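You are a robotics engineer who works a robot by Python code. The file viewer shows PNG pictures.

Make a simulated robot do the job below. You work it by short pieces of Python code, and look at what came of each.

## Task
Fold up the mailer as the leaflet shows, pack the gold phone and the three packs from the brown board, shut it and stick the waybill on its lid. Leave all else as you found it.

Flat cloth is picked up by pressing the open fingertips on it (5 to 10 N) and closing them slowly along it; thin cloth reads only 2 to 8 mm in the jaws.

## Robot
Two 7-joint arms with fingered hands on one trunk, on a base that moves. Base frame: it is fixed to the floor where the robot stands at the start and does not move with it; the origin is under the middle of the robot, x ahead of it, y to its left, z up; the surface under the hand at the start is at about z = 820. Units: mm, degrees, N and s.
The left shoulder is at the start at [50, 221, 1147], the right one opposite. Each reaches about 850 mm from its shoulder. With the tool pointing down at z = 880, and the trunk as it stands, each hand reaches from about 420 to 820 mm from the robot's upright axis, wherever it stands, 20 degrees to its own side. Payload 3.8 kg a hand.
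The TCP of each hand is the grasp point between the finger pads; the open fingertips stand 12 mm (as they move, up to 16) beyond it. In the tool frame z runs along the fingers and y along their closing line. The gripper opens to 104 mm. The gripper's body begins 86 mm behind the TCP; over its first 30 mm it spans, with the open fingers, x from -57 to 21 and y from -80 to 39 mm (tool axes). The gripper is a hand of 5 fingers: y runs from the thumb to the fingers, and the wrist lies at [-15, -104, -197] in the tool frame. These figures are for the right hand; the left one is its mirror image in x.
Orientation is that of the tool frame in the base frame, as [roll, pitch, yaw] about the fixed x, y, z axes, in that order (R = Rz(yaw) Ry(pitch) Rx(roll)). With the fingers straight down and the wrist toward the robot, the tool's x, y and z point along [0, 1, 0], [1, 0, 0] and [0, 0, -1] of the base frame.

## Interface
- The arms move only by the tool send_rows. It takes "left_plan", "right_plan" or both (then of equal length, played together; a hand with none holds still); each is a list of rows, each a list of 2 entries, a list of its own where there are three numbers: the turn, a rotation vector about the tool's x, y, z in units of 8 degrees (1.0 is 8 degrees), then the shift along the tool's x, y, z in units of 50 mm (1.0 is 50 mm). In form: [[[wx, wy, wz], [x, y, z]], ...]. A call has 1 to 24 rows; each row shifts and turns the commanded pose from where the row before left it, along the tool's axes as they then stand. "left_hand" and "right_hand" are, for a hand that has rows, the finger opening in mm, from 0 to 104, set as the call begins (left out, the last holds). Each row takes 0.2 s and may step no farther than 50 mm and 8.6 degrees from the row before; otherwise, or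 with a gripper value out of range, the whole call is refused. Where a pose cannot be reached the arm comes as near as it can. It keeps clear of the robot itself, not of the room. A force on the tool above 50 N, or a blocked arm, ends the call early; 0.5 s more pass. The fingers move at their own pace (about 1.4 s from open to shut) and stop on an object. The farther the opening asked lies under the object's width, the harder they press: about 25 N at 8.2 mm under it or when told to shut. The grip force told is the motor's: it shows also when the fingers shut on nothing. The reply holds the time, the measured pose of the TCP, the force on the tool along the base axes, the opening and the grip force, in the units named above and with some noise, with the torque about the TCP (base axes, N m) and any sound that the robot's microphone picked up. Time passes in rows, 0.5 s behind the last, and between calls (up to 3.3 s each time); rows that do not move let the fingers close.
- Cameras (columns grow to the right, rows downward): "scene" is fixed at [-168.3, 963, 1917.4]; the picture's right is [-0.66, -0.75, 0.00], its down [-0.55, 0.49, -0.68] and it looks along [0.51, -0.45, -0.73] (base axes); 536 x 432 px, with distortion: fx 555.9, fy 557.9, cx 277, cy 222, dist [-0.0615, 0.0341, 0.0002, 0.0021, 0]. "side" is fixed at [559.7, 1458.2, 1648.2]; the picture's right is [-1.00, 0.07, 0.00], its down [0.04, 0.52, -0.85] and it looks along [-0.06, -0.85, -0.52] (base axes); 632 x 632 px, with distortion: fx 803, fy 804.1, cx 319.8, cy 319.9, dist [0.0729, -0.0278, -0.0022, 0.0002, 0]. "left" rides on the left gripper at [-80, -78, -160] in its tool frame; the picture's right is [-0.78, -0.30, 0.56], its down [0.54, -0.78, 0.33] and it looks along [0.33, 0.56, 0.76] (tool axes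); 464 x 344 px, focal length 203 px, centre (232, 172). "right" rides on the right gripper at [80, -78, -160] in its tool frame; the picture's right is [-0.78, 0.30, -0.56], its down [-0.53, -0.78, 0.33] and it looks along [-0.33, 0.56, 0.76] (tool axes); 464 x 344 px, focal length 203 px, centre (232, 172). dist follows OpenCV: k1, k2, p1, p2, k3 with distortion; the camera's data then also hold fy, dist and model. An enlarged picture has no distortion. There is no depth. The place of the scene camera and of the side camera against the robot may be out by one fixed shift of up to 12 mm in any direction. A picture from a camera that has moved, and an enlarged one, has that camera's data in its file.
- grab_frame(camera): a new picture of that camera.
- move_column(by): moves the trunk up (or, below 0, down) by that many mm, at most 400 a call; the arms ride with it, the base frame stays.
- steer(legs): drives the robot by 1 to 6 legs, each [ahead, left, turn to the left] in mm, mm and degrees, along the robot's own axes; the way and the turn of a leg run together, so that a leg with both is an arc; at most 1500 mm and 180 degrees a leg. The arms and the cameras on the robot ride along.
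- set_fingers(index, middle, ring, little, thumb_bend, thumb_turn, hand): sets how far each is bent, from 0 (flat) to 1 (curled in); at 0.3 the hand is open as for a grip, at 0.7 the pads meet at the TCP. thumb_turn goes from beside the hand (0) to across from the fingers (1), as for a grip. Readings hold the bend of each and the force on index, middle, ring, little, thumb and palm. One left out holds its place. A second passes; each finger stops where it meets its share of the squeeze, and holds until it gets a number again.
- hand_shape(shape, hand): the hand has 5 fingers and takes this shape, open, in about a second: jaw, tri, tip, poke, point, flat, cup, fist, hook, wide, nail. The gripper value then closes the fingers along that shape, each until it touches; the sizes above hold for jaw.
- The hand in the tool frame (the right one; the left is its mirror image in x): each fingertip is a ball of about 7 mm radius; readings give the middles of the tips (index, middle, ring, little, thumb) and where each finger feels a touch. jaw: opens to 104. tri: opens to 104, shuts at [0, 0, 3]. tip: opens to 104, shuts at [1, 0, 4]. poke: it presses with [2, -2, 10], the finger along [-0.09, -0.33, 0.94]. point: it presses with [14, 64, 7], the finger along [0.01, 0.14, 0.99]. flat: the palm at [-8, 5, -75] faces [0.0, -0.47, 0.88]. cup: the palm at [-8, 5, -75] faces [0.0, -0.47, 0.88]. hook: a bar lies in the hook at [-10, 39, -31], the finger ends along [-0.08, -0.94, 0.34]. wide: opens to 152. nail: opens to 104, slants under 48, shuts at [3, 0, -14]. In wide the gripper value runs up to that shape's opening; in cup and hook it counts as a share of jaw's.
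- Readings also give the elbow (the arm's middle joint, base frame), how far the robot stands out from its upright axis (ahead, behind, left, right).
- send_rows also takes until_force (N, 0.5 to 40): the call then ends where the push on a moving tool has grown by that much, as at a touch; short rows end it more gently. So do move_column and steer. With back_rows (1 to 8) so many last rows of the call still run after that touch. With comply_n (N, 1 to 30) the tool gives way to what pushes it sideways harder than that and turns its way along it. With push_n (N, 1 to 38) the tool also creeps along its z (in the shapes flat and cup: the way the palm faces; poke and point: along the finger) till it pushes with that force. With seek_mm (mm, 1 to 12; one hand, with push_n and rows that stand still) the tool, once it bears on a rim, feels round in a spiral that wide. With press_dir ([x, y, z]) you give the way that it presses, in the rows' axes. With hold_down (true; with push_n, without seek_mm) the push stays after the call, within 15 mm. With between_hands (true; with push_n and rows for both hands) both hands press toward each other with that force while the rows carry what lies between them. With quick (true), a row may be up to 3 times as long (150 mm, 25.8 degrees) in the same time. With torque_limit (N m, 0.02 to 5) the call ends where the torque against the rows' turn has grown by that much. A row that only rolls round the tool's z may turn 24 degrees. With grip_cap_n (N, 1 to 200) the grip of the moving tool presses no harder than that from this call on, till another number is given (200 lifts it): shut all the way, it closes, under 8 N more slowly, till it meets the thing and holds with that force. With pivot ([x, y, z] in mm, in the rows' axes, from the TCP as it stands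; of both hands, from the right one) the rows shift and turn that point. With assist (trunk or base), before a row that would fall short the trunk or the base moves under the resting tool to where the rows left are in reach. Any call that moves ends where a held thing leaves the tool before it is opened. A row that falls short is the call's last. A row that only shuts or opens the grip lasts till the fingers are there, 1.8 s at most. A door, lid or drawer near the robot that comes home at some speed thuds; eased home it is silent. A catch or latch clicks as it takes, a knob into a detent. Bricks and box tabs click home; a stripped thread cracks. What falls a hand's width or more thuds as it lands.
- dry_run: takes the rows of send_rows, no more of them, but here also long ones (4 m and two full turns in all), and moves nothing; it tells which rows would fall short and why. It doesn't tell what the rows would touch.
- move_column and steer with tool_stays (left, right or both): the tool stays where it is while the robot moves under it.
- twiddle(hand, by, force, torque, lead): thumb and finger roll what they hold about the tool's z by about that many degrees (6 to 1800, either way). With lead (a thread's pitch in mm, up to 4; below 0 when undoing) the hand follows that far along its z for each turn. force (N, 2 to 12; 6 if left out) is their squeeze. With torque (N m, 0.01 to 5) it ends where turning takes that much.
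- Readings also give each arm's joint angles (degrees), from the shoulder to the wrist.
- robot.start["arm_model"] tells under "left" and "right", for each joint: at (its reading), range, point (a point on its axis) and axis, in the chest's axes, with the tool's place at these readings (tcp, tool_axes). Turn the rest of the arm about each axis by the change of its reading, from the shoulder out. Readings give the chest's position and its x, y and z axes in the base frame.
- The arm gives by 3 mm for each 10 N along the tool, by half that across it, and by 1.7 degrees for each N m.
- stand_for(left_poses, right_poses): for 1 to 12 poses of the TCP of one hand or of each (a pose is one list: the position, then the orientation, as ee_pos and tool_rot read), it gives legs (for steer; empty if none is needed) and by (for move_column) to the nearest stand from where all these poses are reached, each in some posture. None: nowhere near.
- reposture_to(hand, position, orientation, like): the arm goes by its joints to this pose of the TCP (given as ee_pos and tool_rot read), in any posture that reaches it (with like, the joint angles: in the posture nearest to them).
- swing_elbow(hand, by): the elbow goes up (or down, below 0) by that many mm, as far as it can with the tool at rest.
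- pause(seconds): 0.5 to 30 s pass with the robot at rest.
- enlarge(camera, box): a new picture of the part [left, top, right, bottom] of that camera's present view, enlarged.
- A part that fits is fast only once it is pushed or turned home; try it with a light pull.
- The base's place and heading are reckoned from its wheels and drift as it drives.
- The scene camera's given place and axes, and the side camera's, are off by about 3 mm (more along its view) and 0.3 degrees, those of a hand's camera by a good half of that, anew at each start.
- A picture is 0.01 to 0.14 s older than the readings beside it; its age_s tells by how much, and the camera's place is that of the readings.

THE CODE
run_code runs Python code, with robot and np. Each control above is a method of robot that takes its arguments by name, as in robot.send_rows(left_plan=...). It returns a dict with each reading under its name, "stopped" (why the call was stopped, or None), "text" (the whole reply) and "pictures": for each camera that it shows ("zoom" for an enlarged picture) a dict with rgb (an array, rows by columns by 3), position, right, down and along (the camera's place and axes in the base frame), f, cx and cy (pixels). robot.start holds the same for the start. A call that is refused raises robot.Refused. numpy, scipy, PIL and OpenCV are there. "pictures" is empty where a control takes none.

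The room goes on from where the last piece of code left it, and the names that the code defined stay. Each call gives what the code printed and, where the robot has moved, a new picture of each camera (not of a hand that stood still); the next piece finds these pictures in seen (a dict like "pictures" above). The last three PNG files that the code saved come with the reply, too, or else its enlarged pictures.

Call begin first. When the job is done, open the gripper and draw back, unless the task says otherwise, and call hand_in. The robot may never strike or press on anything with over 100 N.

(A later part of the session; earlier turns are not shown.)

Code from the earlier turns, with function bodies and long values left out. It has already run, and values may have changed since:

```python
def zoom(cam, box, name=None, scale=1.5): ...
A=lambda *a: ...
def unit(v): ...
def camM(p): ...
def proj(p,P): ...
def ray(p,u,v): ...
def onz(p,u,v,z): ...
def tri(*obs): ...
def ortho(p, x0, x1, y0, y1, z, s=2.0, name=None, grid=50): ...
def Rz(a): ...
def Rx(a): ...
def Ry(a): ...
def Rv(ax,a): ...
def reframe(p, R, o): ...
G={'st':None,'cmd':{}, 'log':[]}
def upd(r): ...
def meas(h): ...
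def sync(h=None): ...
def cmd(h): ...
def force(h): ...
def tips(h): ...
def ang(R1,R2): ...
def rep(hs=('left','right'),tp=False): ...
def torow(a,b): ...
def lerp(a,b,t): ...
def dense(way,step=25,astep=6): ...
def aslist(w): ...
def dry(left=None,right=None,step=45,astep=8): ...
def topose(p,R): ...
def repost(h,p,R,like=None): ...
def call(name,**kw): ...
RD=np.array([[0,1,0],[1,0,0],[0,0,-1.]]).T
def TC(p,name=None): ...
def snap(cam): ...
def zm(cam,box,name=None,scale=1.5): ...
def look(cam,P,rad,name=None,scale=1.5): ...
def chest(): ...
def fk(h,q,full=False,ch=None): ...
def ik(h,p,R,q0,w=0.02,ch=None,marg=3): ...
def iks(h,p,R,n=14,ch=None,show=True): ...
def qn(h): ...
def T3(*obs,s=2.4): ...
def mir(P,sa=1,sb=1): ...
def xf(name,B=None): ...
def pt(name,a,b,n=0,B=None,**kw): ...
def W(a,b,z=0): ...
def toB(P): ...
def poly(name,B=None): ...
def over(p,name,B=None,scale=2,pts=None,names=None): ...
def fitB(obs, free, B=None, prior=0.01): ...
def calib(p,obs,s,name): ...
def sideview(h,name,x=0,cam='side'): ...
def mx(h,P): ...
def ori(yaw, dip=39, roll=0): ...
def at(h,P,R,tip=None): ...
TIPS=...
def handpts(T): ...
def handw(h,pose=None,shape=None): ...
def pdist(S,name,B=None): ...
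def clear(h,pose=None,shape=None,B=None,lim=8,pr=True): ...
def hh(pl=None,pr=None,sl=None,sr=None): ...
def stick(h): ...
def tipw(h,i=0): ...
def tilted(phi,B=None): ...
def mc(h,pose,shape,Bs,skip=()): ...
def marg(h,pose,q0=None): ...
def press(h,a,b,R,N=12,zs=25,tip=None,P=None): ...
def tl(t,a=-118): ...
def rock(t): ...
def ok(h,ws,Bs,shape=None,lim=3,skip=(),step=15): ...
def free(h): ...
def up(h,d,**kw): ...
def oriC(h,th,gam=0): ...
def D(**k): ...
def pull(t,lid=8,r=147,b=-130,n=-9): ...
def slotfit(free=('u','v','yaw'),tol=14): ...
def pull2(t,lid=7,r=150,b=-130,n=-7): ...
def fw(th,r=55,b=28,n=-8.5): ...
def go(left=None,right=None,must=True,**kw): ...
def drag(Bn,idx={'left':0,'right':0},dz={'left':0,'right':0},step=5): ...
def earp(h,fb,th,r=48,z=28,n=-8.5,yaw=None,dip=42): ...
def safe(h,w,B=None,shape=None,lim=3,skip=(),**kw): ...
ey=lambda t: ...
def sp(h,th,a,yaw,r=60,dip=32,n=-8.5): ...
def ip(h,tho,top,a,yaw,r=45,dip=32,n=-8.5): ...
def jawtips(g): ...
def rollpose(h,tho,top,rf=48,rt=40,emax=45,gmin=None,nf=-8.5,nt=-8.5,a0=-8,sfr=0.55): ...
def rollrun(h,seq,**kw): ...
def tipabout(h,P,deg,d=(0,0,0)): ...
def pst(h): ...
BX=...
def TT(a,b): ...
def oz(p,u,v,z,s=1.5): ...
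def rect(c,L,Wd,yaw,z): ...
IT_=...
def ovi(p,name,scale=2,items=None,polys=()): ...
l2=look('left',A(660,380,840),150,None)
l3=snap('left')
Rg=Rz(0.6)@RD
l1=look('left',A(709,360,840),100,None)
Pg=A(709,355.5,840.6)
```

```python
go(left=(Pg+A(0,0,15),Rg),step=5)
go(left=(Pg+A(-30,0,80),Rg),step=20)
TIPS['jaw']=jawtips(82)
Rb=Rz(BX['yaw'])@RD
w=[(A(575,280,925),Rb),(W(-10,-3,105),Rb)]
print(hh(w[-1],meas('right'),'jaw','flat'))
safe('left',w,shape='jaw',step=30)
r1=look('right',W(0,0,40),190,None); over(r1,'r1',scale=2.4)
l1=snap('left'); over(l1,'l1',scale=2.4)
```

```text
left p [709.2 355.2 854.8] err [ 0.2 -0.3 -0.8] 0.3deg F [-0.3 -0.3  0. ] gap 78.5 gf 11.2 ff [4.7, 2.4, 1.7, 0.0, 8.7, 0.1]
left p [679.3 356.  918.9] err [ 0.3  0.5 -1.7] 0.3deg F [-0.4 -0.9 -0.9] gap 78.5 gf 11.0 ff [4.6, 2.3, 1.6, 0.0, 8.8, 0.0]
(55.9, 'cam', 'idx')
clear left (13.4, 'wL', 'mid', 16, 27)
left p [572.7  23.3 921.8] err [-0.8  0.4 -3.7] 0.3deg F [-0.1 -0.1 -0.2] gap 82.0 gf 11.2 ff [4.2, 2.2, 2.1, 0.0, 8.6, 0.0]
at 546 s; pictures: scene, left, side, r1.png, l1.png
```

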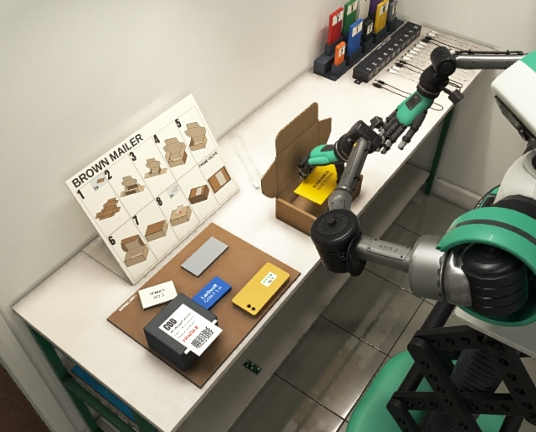

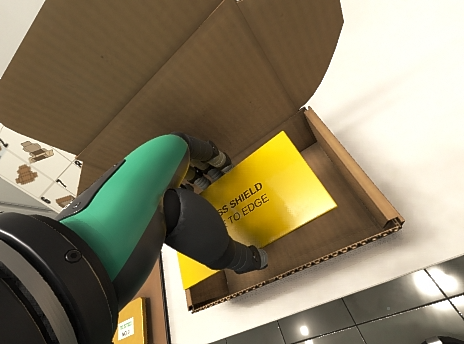

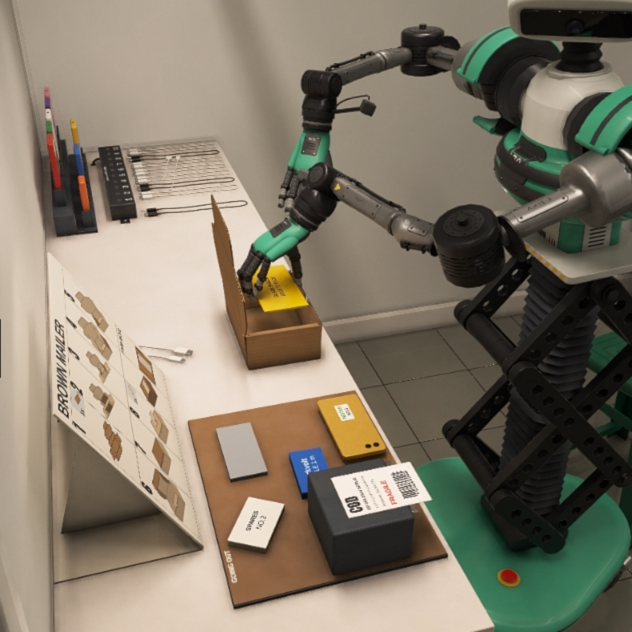

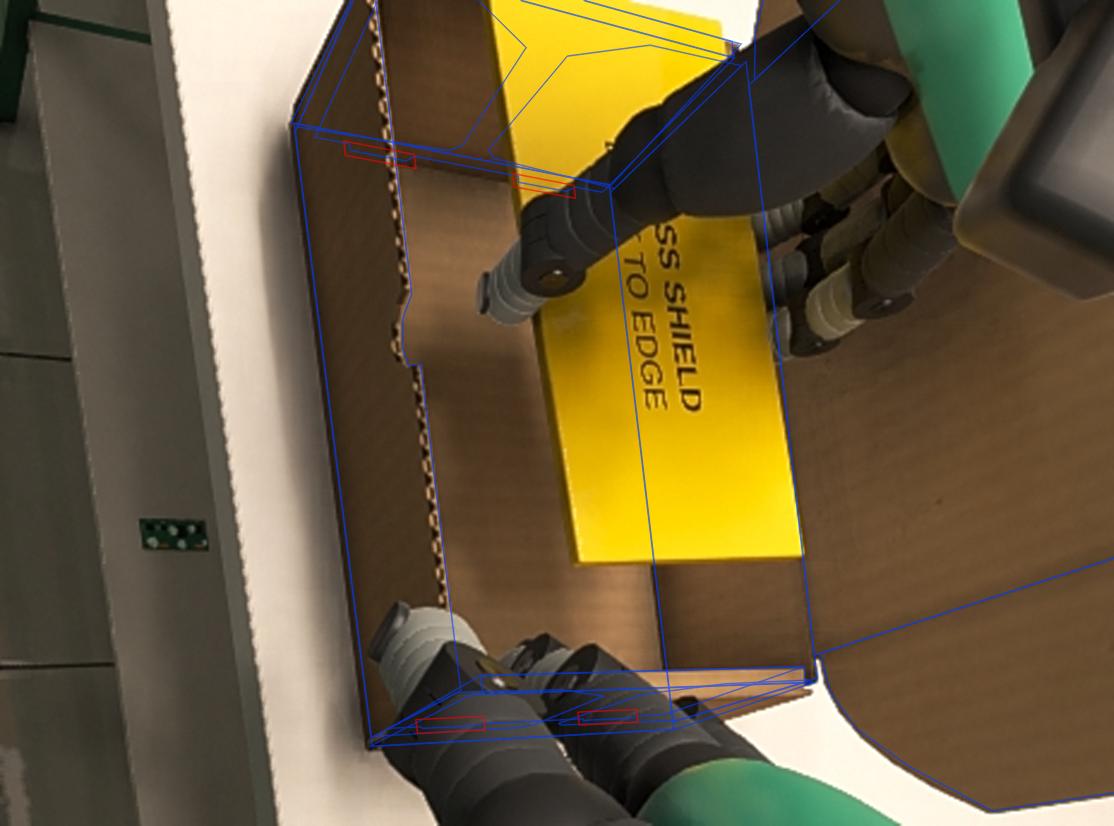

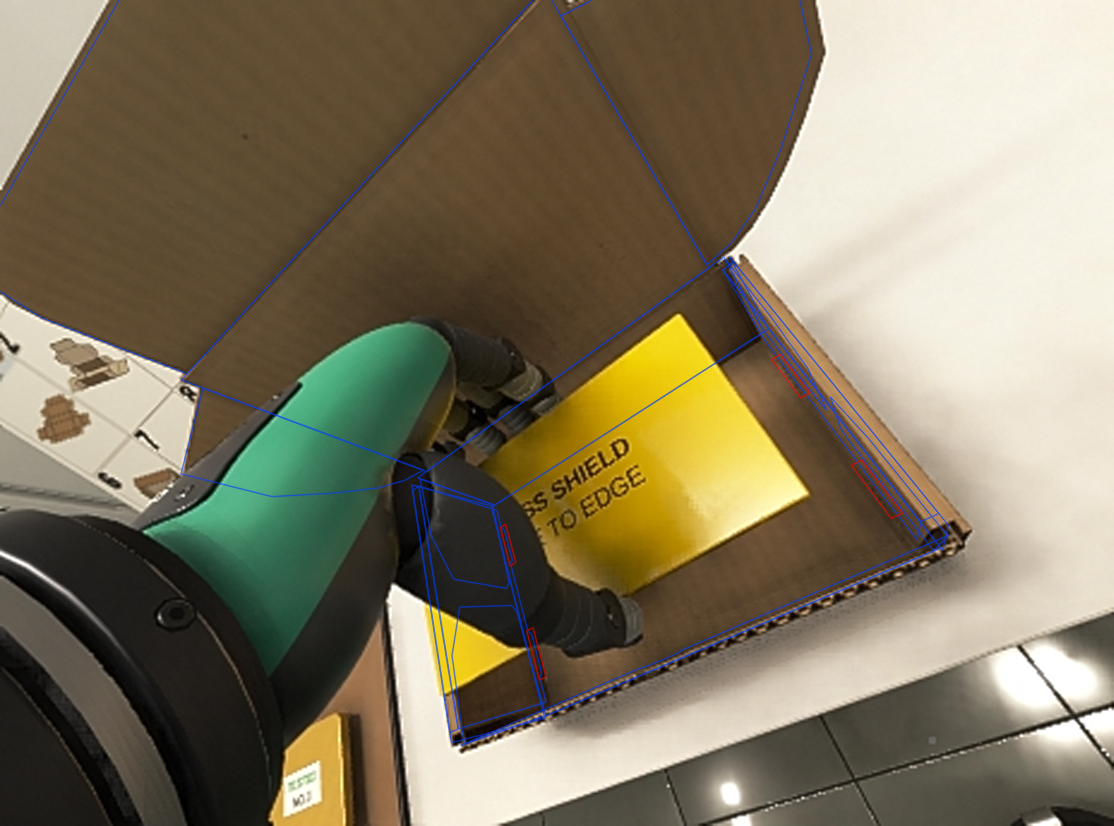

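```python
BX.update(u=BX['u']-1,v=BX['v']-2)
print(mc('left',(W(-4,-3,14),Rb),'jaw',[BX],skip=('base',)))
go(left=(W(-4,-3,35),Rb),step=12,until_force=3)
go(left=(W(-4,-3,9),Rb),step=3,until_force=2)
pst('left'); print(toB(meas('left')[0]))
s1=look('side',W(0,0,40),150,'s1',1.5)
r1=look('right',W(0,0,40),190,None); over(r1,'r1',scale=2.4)
```

```text
(1.0, 'base', 'mid')
left p [579.1  19.9 854.1] err [ 0.6 -1.1 -1.4] 0.2deg F [ 0.   0.2 -0.1] gap 80.0 gf 10.4 ff [4.4, 2.6, 1.7, 0.0, 8.7, 0.0]
  >> stopped in row 8 (left hand): the force on the tool changed by as much as was asked; the commanded pose now lies on the row's line, as far along as the tool got
left p [579.7  19.6 836.1] err [0. 0. 0.] 0.0deg F [-1.4  0.6 -0.4] gap 79.4 gf 11.0 ff [4.1, 2.4, 1.9, 0.0, 8.4, 0.0]
gap 79.4 ff [4.1, 2.4, 1.9, 0.0, 8.4, 0.0] F [-1.4  0.6 -0.4] idx [ 43.3 -10.7  10.4] mid [42.4  6.4 11.2] th [-48.5  -5.   13.7]
[-2.9 -4.4 15.6]
at 552 s; pictures: scene, left, side, s1.png, r1.png
```

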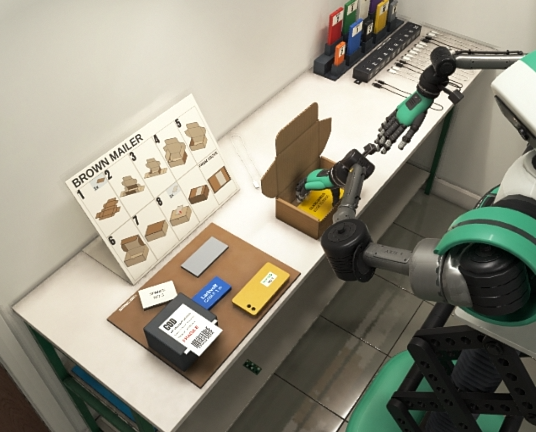

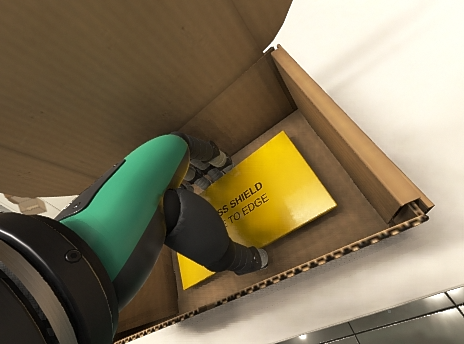

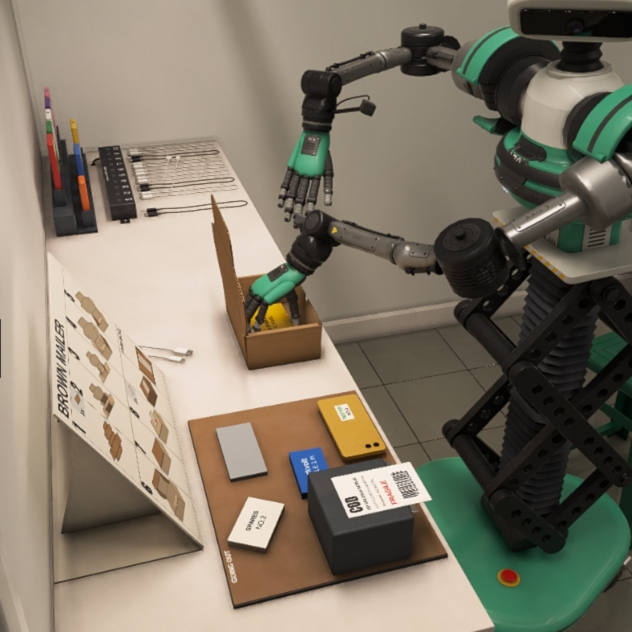

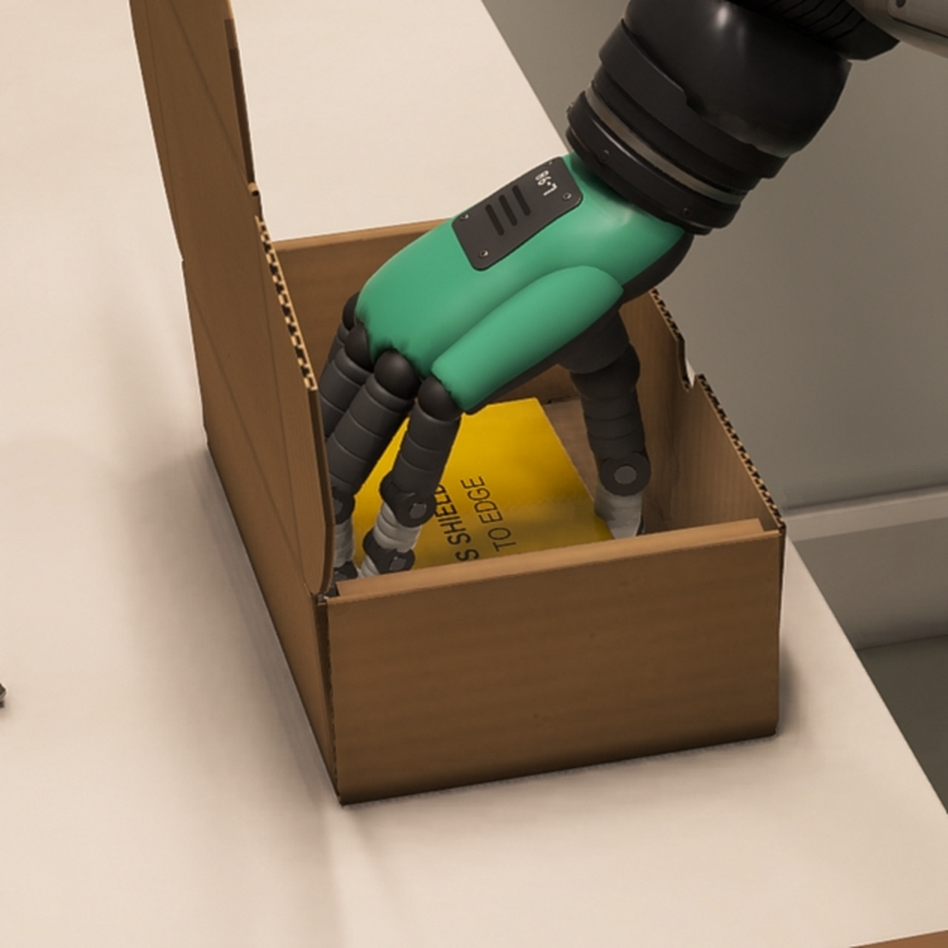

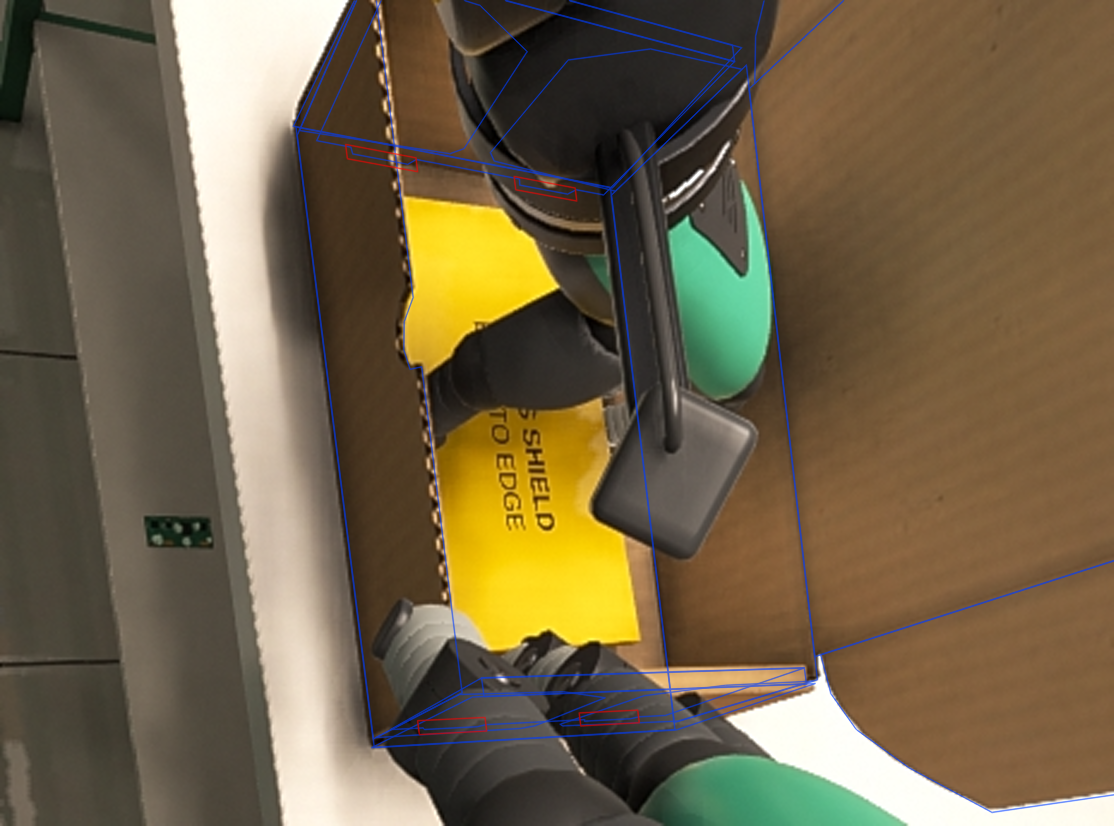

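```python
p,R=cmd('left')
go(left=(W(-2,-3,15.5),Rb),hold=1)
go(left=(W(-2,-3,15.5),Rb),lg=89,hold=4)
pst('left')
go(left=[(W(-2,-3,35),Rb)],step=8)
go(left=[(W(-8,-3,110),Rb)],step=20)
l1=snap('left'); over(l1,'l1',scale=2.4)
```

```text
left p [579.9  23.  836.2] err [-0.6  2.   0.2] 0.2deg F [-0.4 -1.4  0.4] gap 79.3 gf 10.8 ff [4.3, 2.6, 1.9, 0.0, 8.5, 0.0]
left p [579.9  22.7 836.2] err [-0.6  1.7  0.2] 0.2deg F [-0.1  0.5  0.1] gap 87.0 gf 0.1 ff [0.1, 0.3, 0.0, 0.0, 0.0, 0.0]
gap 87.0 ff [0.1, 0.3, 0.0, 0.0, 0.0, 0.0] F [-0.1  0.5  0.1] idx [44.9 -7.7 11.2] mid [48.3  9.8 11.8] th [-53.8  -1.9  13.5]
left p [580.7  20.  856.1] err [ 0.2 -1.   0.6] 0.3deg F [ 0.7 -0.2  0.2] gap 87.7 gf 0.0 ff [0.0, 0.0, 0.0, 0.0, 0.0, 0.0]
left p [574.9  22.2 927.6] err [ 0.4  1.3 -2.9] 0.3deg F [-0.1  0.1  0.1] gap 87.7 gf 0.1 ff [0.0, 0.0, 0.0, 0.1, 0.0, 0.0]
at 557 s; pictures: scene, left, side, l1.png
```

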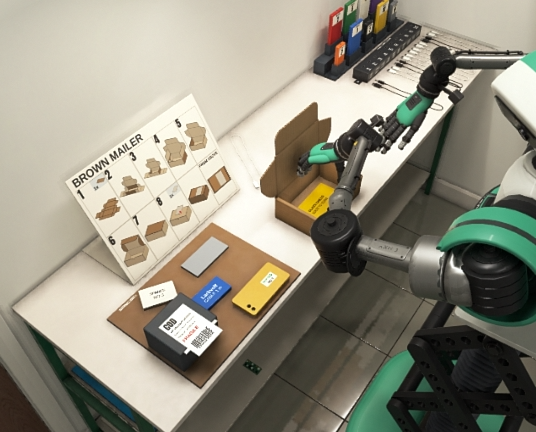

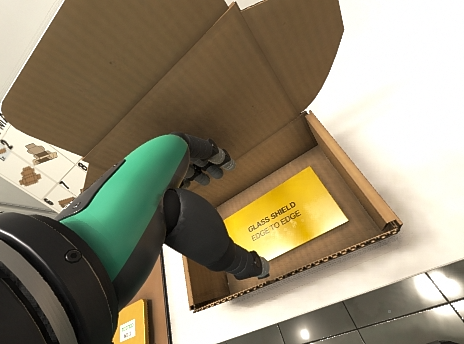

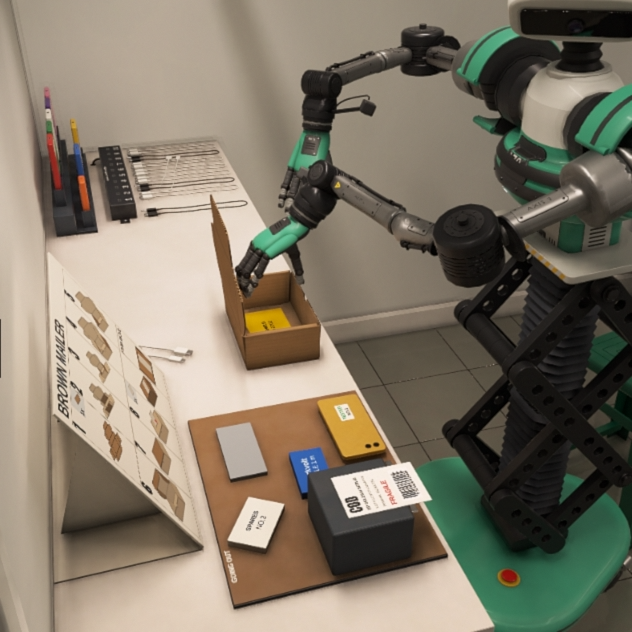

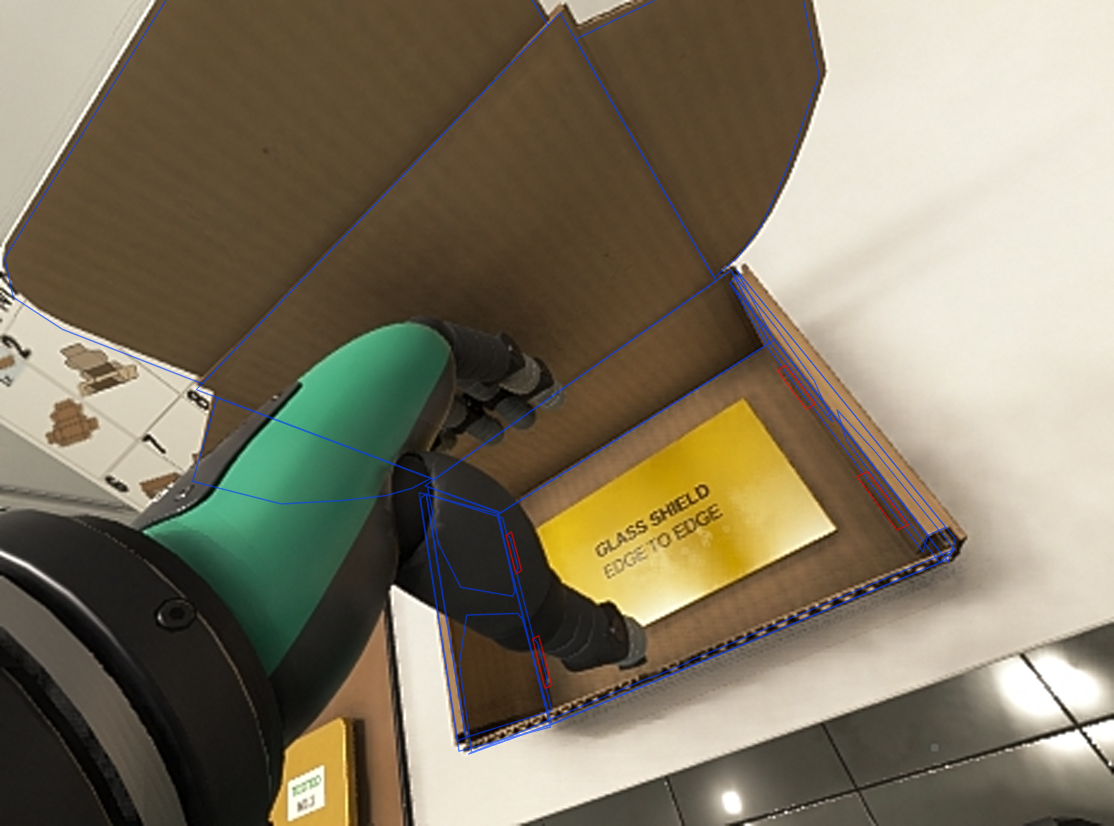

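```python
Rg=Rz(0.2)@RD; Pg=A(530,350,843.3)
w=[(A(560,200,930),Rg),(Pg+A(0,0,70),Rg),(Pg+A(0,0,22),Rg)]
safe('left',w,shape='jaw',step=30,lg=84,hold=2)
print(G['st']['left_fingertips'],G['st']['left_elbow'])
l1=look('left',A(530,354,840),110,None); ovi(l1,'l1',2.4)
```

```text
clear left (14.2, 'lid', 'mid', 0, 27)
left p [530.6 350.2 868.1] err [0.6 0.2 2.8] 0.5deg F [-0.4  0.4  0.7] gap 83.3 gf 0.1 ff [0.0, 0.0, 0.0, 0.0, 0.0, 0.0]
[[-6.5, 48.8, 4.3], [11.0, 49.1, 4.0], [27.8, 49.4, 0.7], [42.7, 45.6, -14.4], [-0.3, -49.8, 3.0]] [69.0, 625.0, 1147.7]
at 560 s; pictures: scene, left, side, l1.png
```

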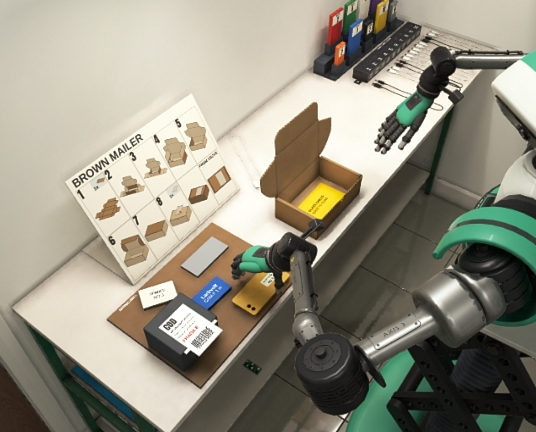

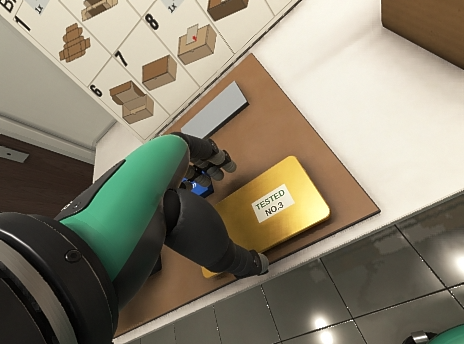

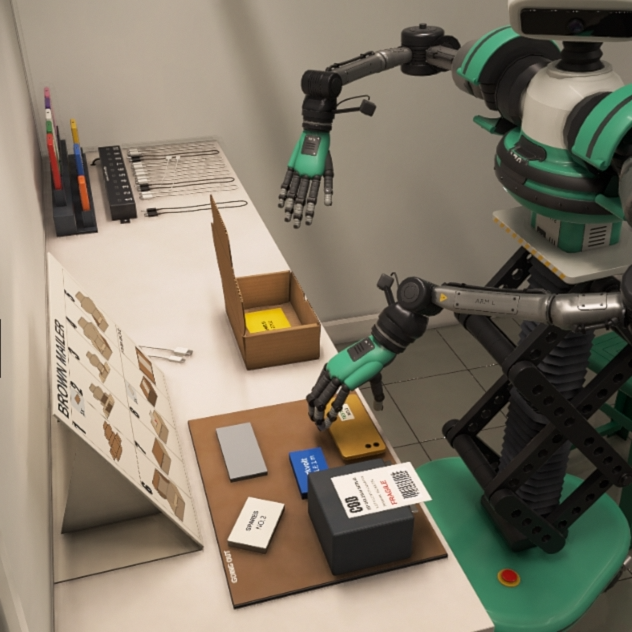

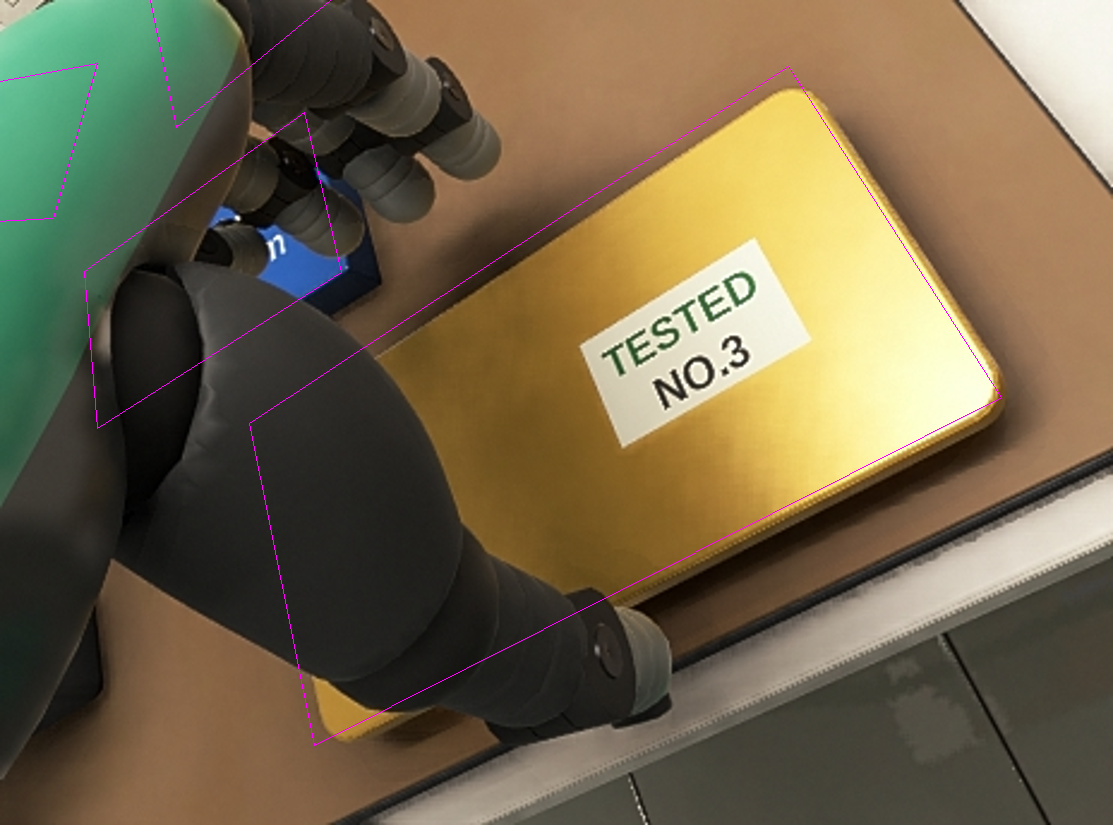

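```python
Pg=A(527.8,350.5,843)
go(left=(Pg+A(0,0,12),Rg),step=5)
go(left=(Pg,Rg),step=4,until_force=3)
go(left=(Pg,Rg),hold=2)
go(left=(Pg,Rg),lg=55,hold=8,grip_cap_n=17)
print(G['st']['left_fingertips'],G['st']['left_touch'])
go(left=(Pg+A(0,0,12),Rg),step=4,hold=3)
s1=look('side',A(530,354,850),110,'s1',1.5)
```

```text
left p [529.3 351.5 853.6] err [ 1.5  1.  -1.4] 0.4deg F [ 0.9  0.7 -0.7] gap 83.3 gf 0.0 ff [0.1, 0.0, 0.1, 0.0, 0.1, 0.1]
left p [526.  349.3 843.8] err [-1.8 -1.2  0.8] 0.4deg F [ 0.2 -0.6 -0.3] gap 83.3 gf 0.1 ff [0.1, 0.0, 0.0, 0.0, 0.0, 0.0]
left p [527.8 350.  844.6] err [-0.  -0.5  1.6] 0.5deg F [ 0.4 -0.1  0.6] gap 83.3 gf 0.0 ff [0.0, 0.1, 0.0, 0.0, 0.1, 0.1]
left p [528.5 350.4 842.5] err [ 0.7 -0.1 -0.5] 0.4deg F [-0.2 -0.4 -0.2] gap 63.1 gf 16.7 ff [10.0, 4.4, 1.5, 0.1, 16.1, 0.1]
[[-6.0, 38.7, 4.0], [10.7, 38.7, 4.4], [27.6, 39.1, 1.5], [41.9, 34.9, -11.4], [-0.5, -39.9, 2.4]] [[-5.7, 34.9, 3.8], [11.4, 33.6, 4.7], [27.0, 33.2, 1.0], None, [0.2, -35.4, 3.4]]
left p [528.3 349.8 854.4] err [ 0.5 -0.7 -0.6] 0.4deg F [ 0.1  0.7 -1.1] gap 63.1 gf 17.2 ff [9.6, 4.7, 2.2, 0.0, 16.5, 0.0]
at 566 s; pictures: scene, left, side, s1.png
```

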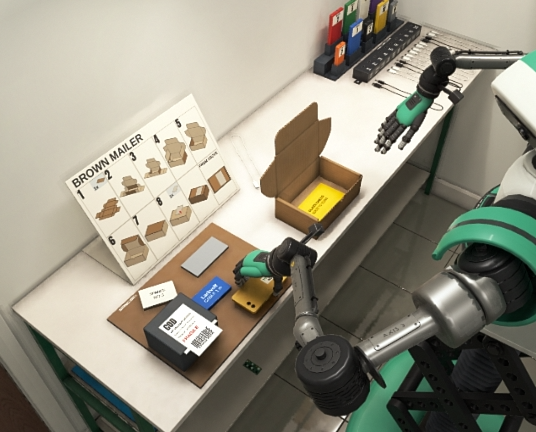

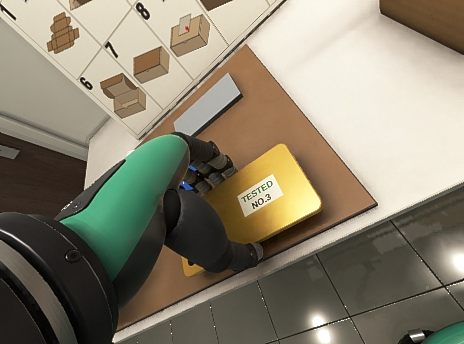

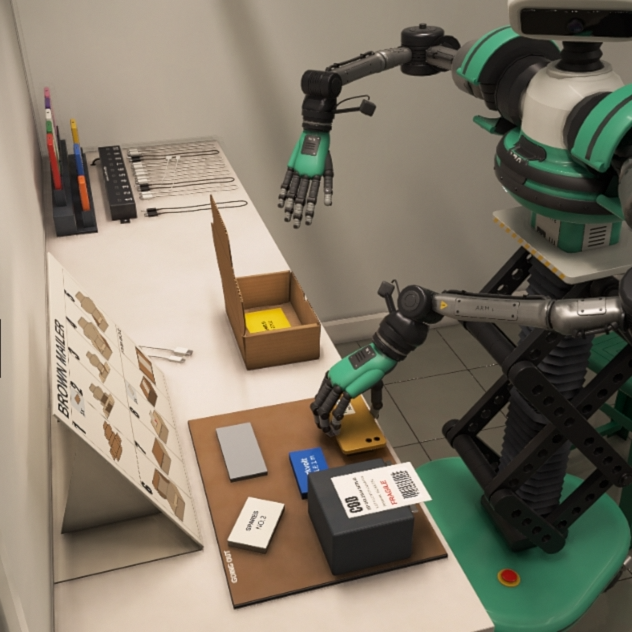

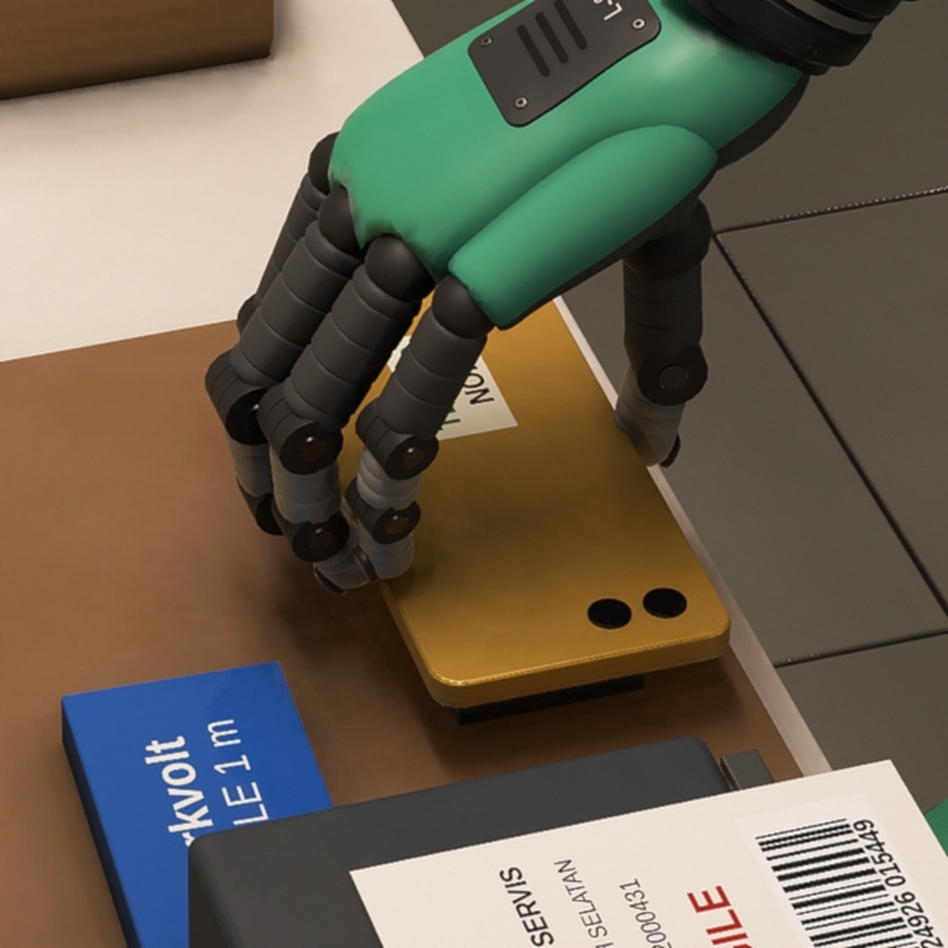

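```python
TIPS['jaw']=jawtips(66)
BX.update(u=BX['u']+1.5)
w=[(Pg+A(20,0,85),Rg),(A(570,200,928),Rb),(W(-4,-3,105),Rb)]
safe('left',w,shape='jaw',step=25)
go(left=(W(0,-3,40),Rb),step=12,until_force=3)
go(left=(W(0,-3,12),Rb),step=3,until_force=2)
pst('left'); print(toB(meas('left')[0]))
r1=look('right',W(0,0,40),190,None); over(r1,'r1',scale=2.4)
```

```text
clear left (12.2, 'lid', 'mid', 28, 29)
left p [581.1  20.2 924. ] err [ 1.1 -0.8 -1.5] 0.6deg F [-0.3  0.3 -1.1] gap 63.1 gf 16.9 ff [9.7, 4.4, 1.5, 0.0, 15.8, 0.1]
left p [583.1  20.7 858.9] err [-0.9 -0.3 -1.6] 0.3deg F [-1.  -0.8 -1.7] gap 63.1 gf 17.0 ff [9.8, 4.3, 1.6, 0.1, 15.8, 0.0]
  >> stopped in row 9 (left hand): the force on the tool changed by as much as was asked; the commanded pose now lies on the row's line, as far along as the tool got
left p [584.1  20.1 838.4] err [0. 0. 0.] 0.0deg F [ 0.7  0.8 -1.6] gap 63.1 gf 16.7 ff [9.8, 4.7, 1.6, 0.1, 16.2, 0.1]
gap 63.1 ff [9.8, 4.7, 1.6, 0.1, 16.2, 0.1] F [ 0.7  0.8 -1.6] idx [38.8 -9.8 13.9] mid [38.8  6.9 13.6] th [-40.6  -5.   15.4]
[ 0.1 -3.9 17.9]
at 575 s; pictures: scene, left, side, r1.png
```

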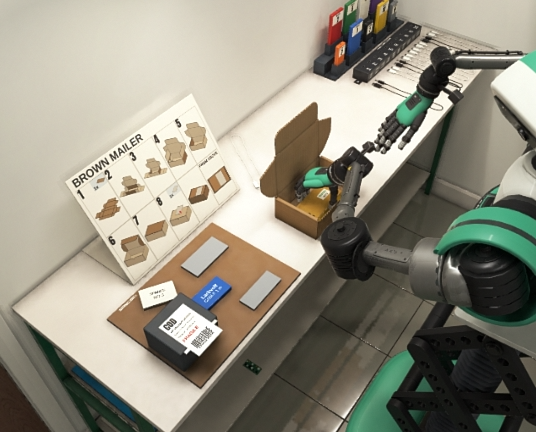

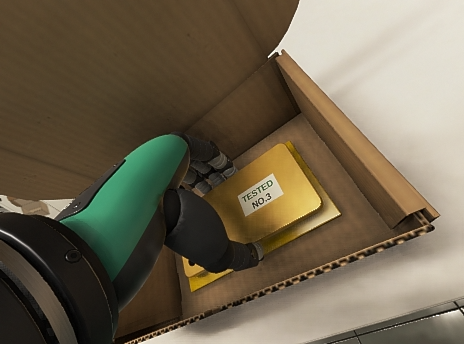

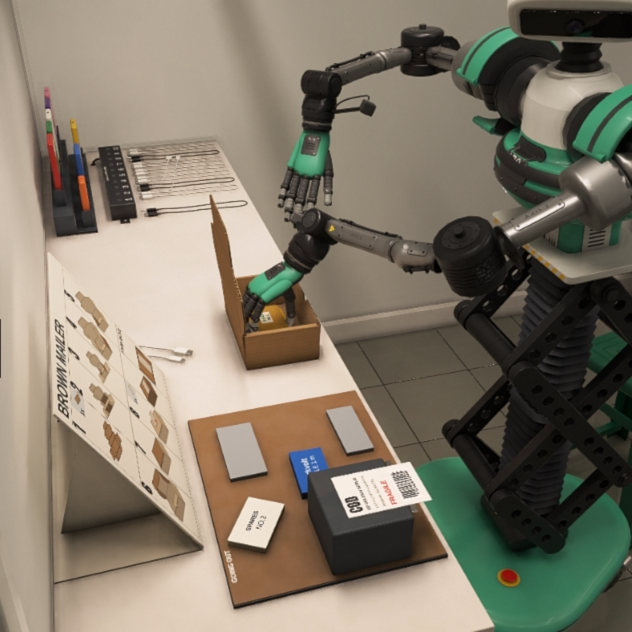

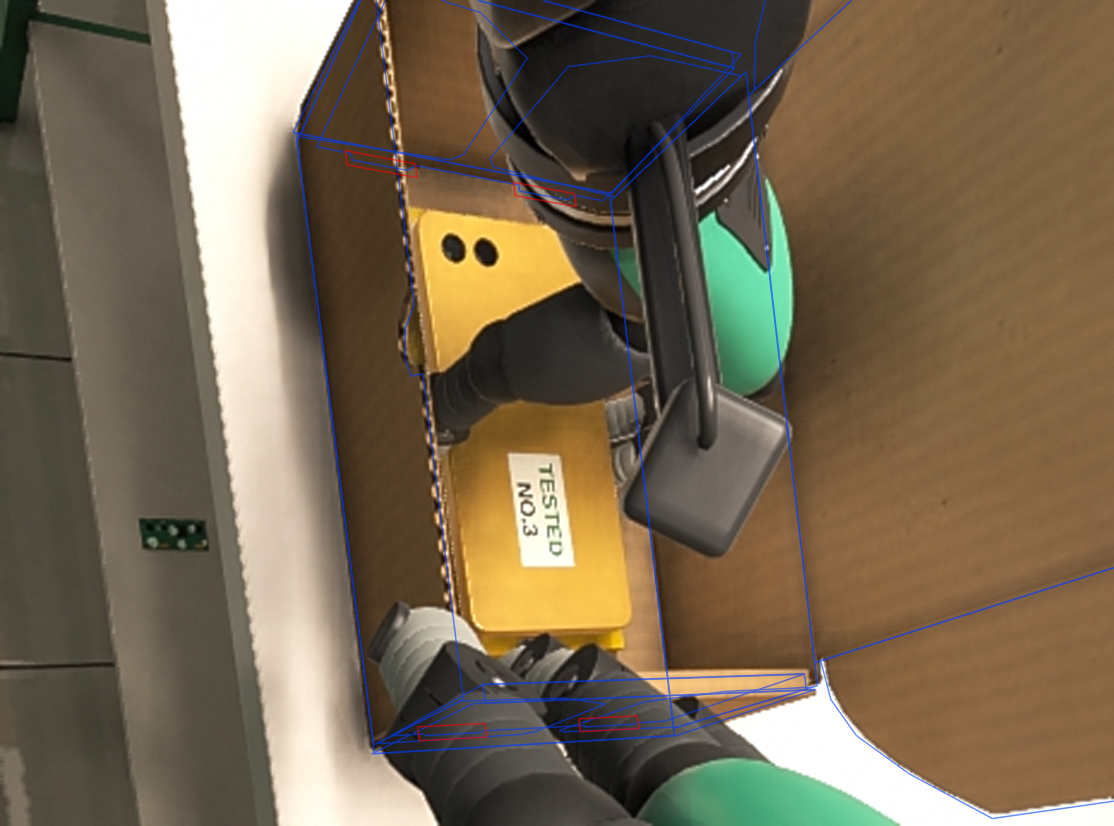

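```python
p,R=cmd('left')
go(left=(p,R),lg=77,hold=5)
pst('left')
go(left=[(p+A(0,0,20),R)],step=8)
TIPS['jaw']=jawtips(77)
Rg=Rz(-2.4)@RD; Pg=A(614,425,839.3)
w=[(W(-8,-3,110),Rb),(A(570,220,935),Rb),(Pg+A(0,-10,90),Rg),(Pg+A(0,0,24),Rg)]
safe('left',w[:1],shape='jaw',step=25)
l0=snap('left'); over(l0,'l0',scale=2.4)
safe('left',w[1:],shape='jaw',step=30,lg=64,hold=2)
print(G['st']['left_fingertips'],G['st']['left_elbow'])
l1=look('left',A(615,437,840),100,None); ovi(l1,'l1',2.4)
```

```text
left p [584.3  20.  838.5] err [ 0.2 -0.1  0.1] 0.1deg F [-0.1 -0.7 -0.2] gap 77.0 gf 0.1 ff [0.0, 0.0, 0.0, 0.1, 0.0, 0.0]
gap 77.0 ff [0.0, 0.0, 0.0, 0.1, 0.0, 0.0] F [-0.1 -0.7 -0.2] idx [ 45.7 -10.1  14.1] mid [45.8  7.3 13.9] th [-46.8  -4.   15.7]
left p [582.7  21.6 860.1] err [-1.4  1.4  1.7] 0.1deg F [ 0.1 -0.   0.3] gap 77.0 gf 0.0 ff [0.1, 0.0, 0.0, 0.0, 0.1, 0.1]
clear left (5.8, 'lid', 'mid', 0, 5)
left p [577.5  22.  930. ] err [ 1.5  1.  -0.5] 0.5deg F [-0.   0.4  0. ] gap 77.0 gf 0.1 ff [0.0, 0.1, 0.0, 0.0, 0.0, 0.0]
clear left (13.5, 'lid', 'mid', 0, 33)
left p [612.1 421.7 861.6] err [-1.9 -3.3 -1.7] 0.1deg F [ 0.2  0.7 -0.7] gap 63.8 gf 0.0 ff [0.0, 0.1, 0.0, 0.0, 0.0, 0.1]
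[[-5.9, 38.6, 4.2], [10.9, 38.8, 3.7], [27.2, 39.1, 1.4], [42.2, 42.0, -11.7], [0.7, -39.6, 2.9]] [90.7, 612.6, 1142.7]
at 584 s; pictures: scene, left, side, l0.png, l1.png
```

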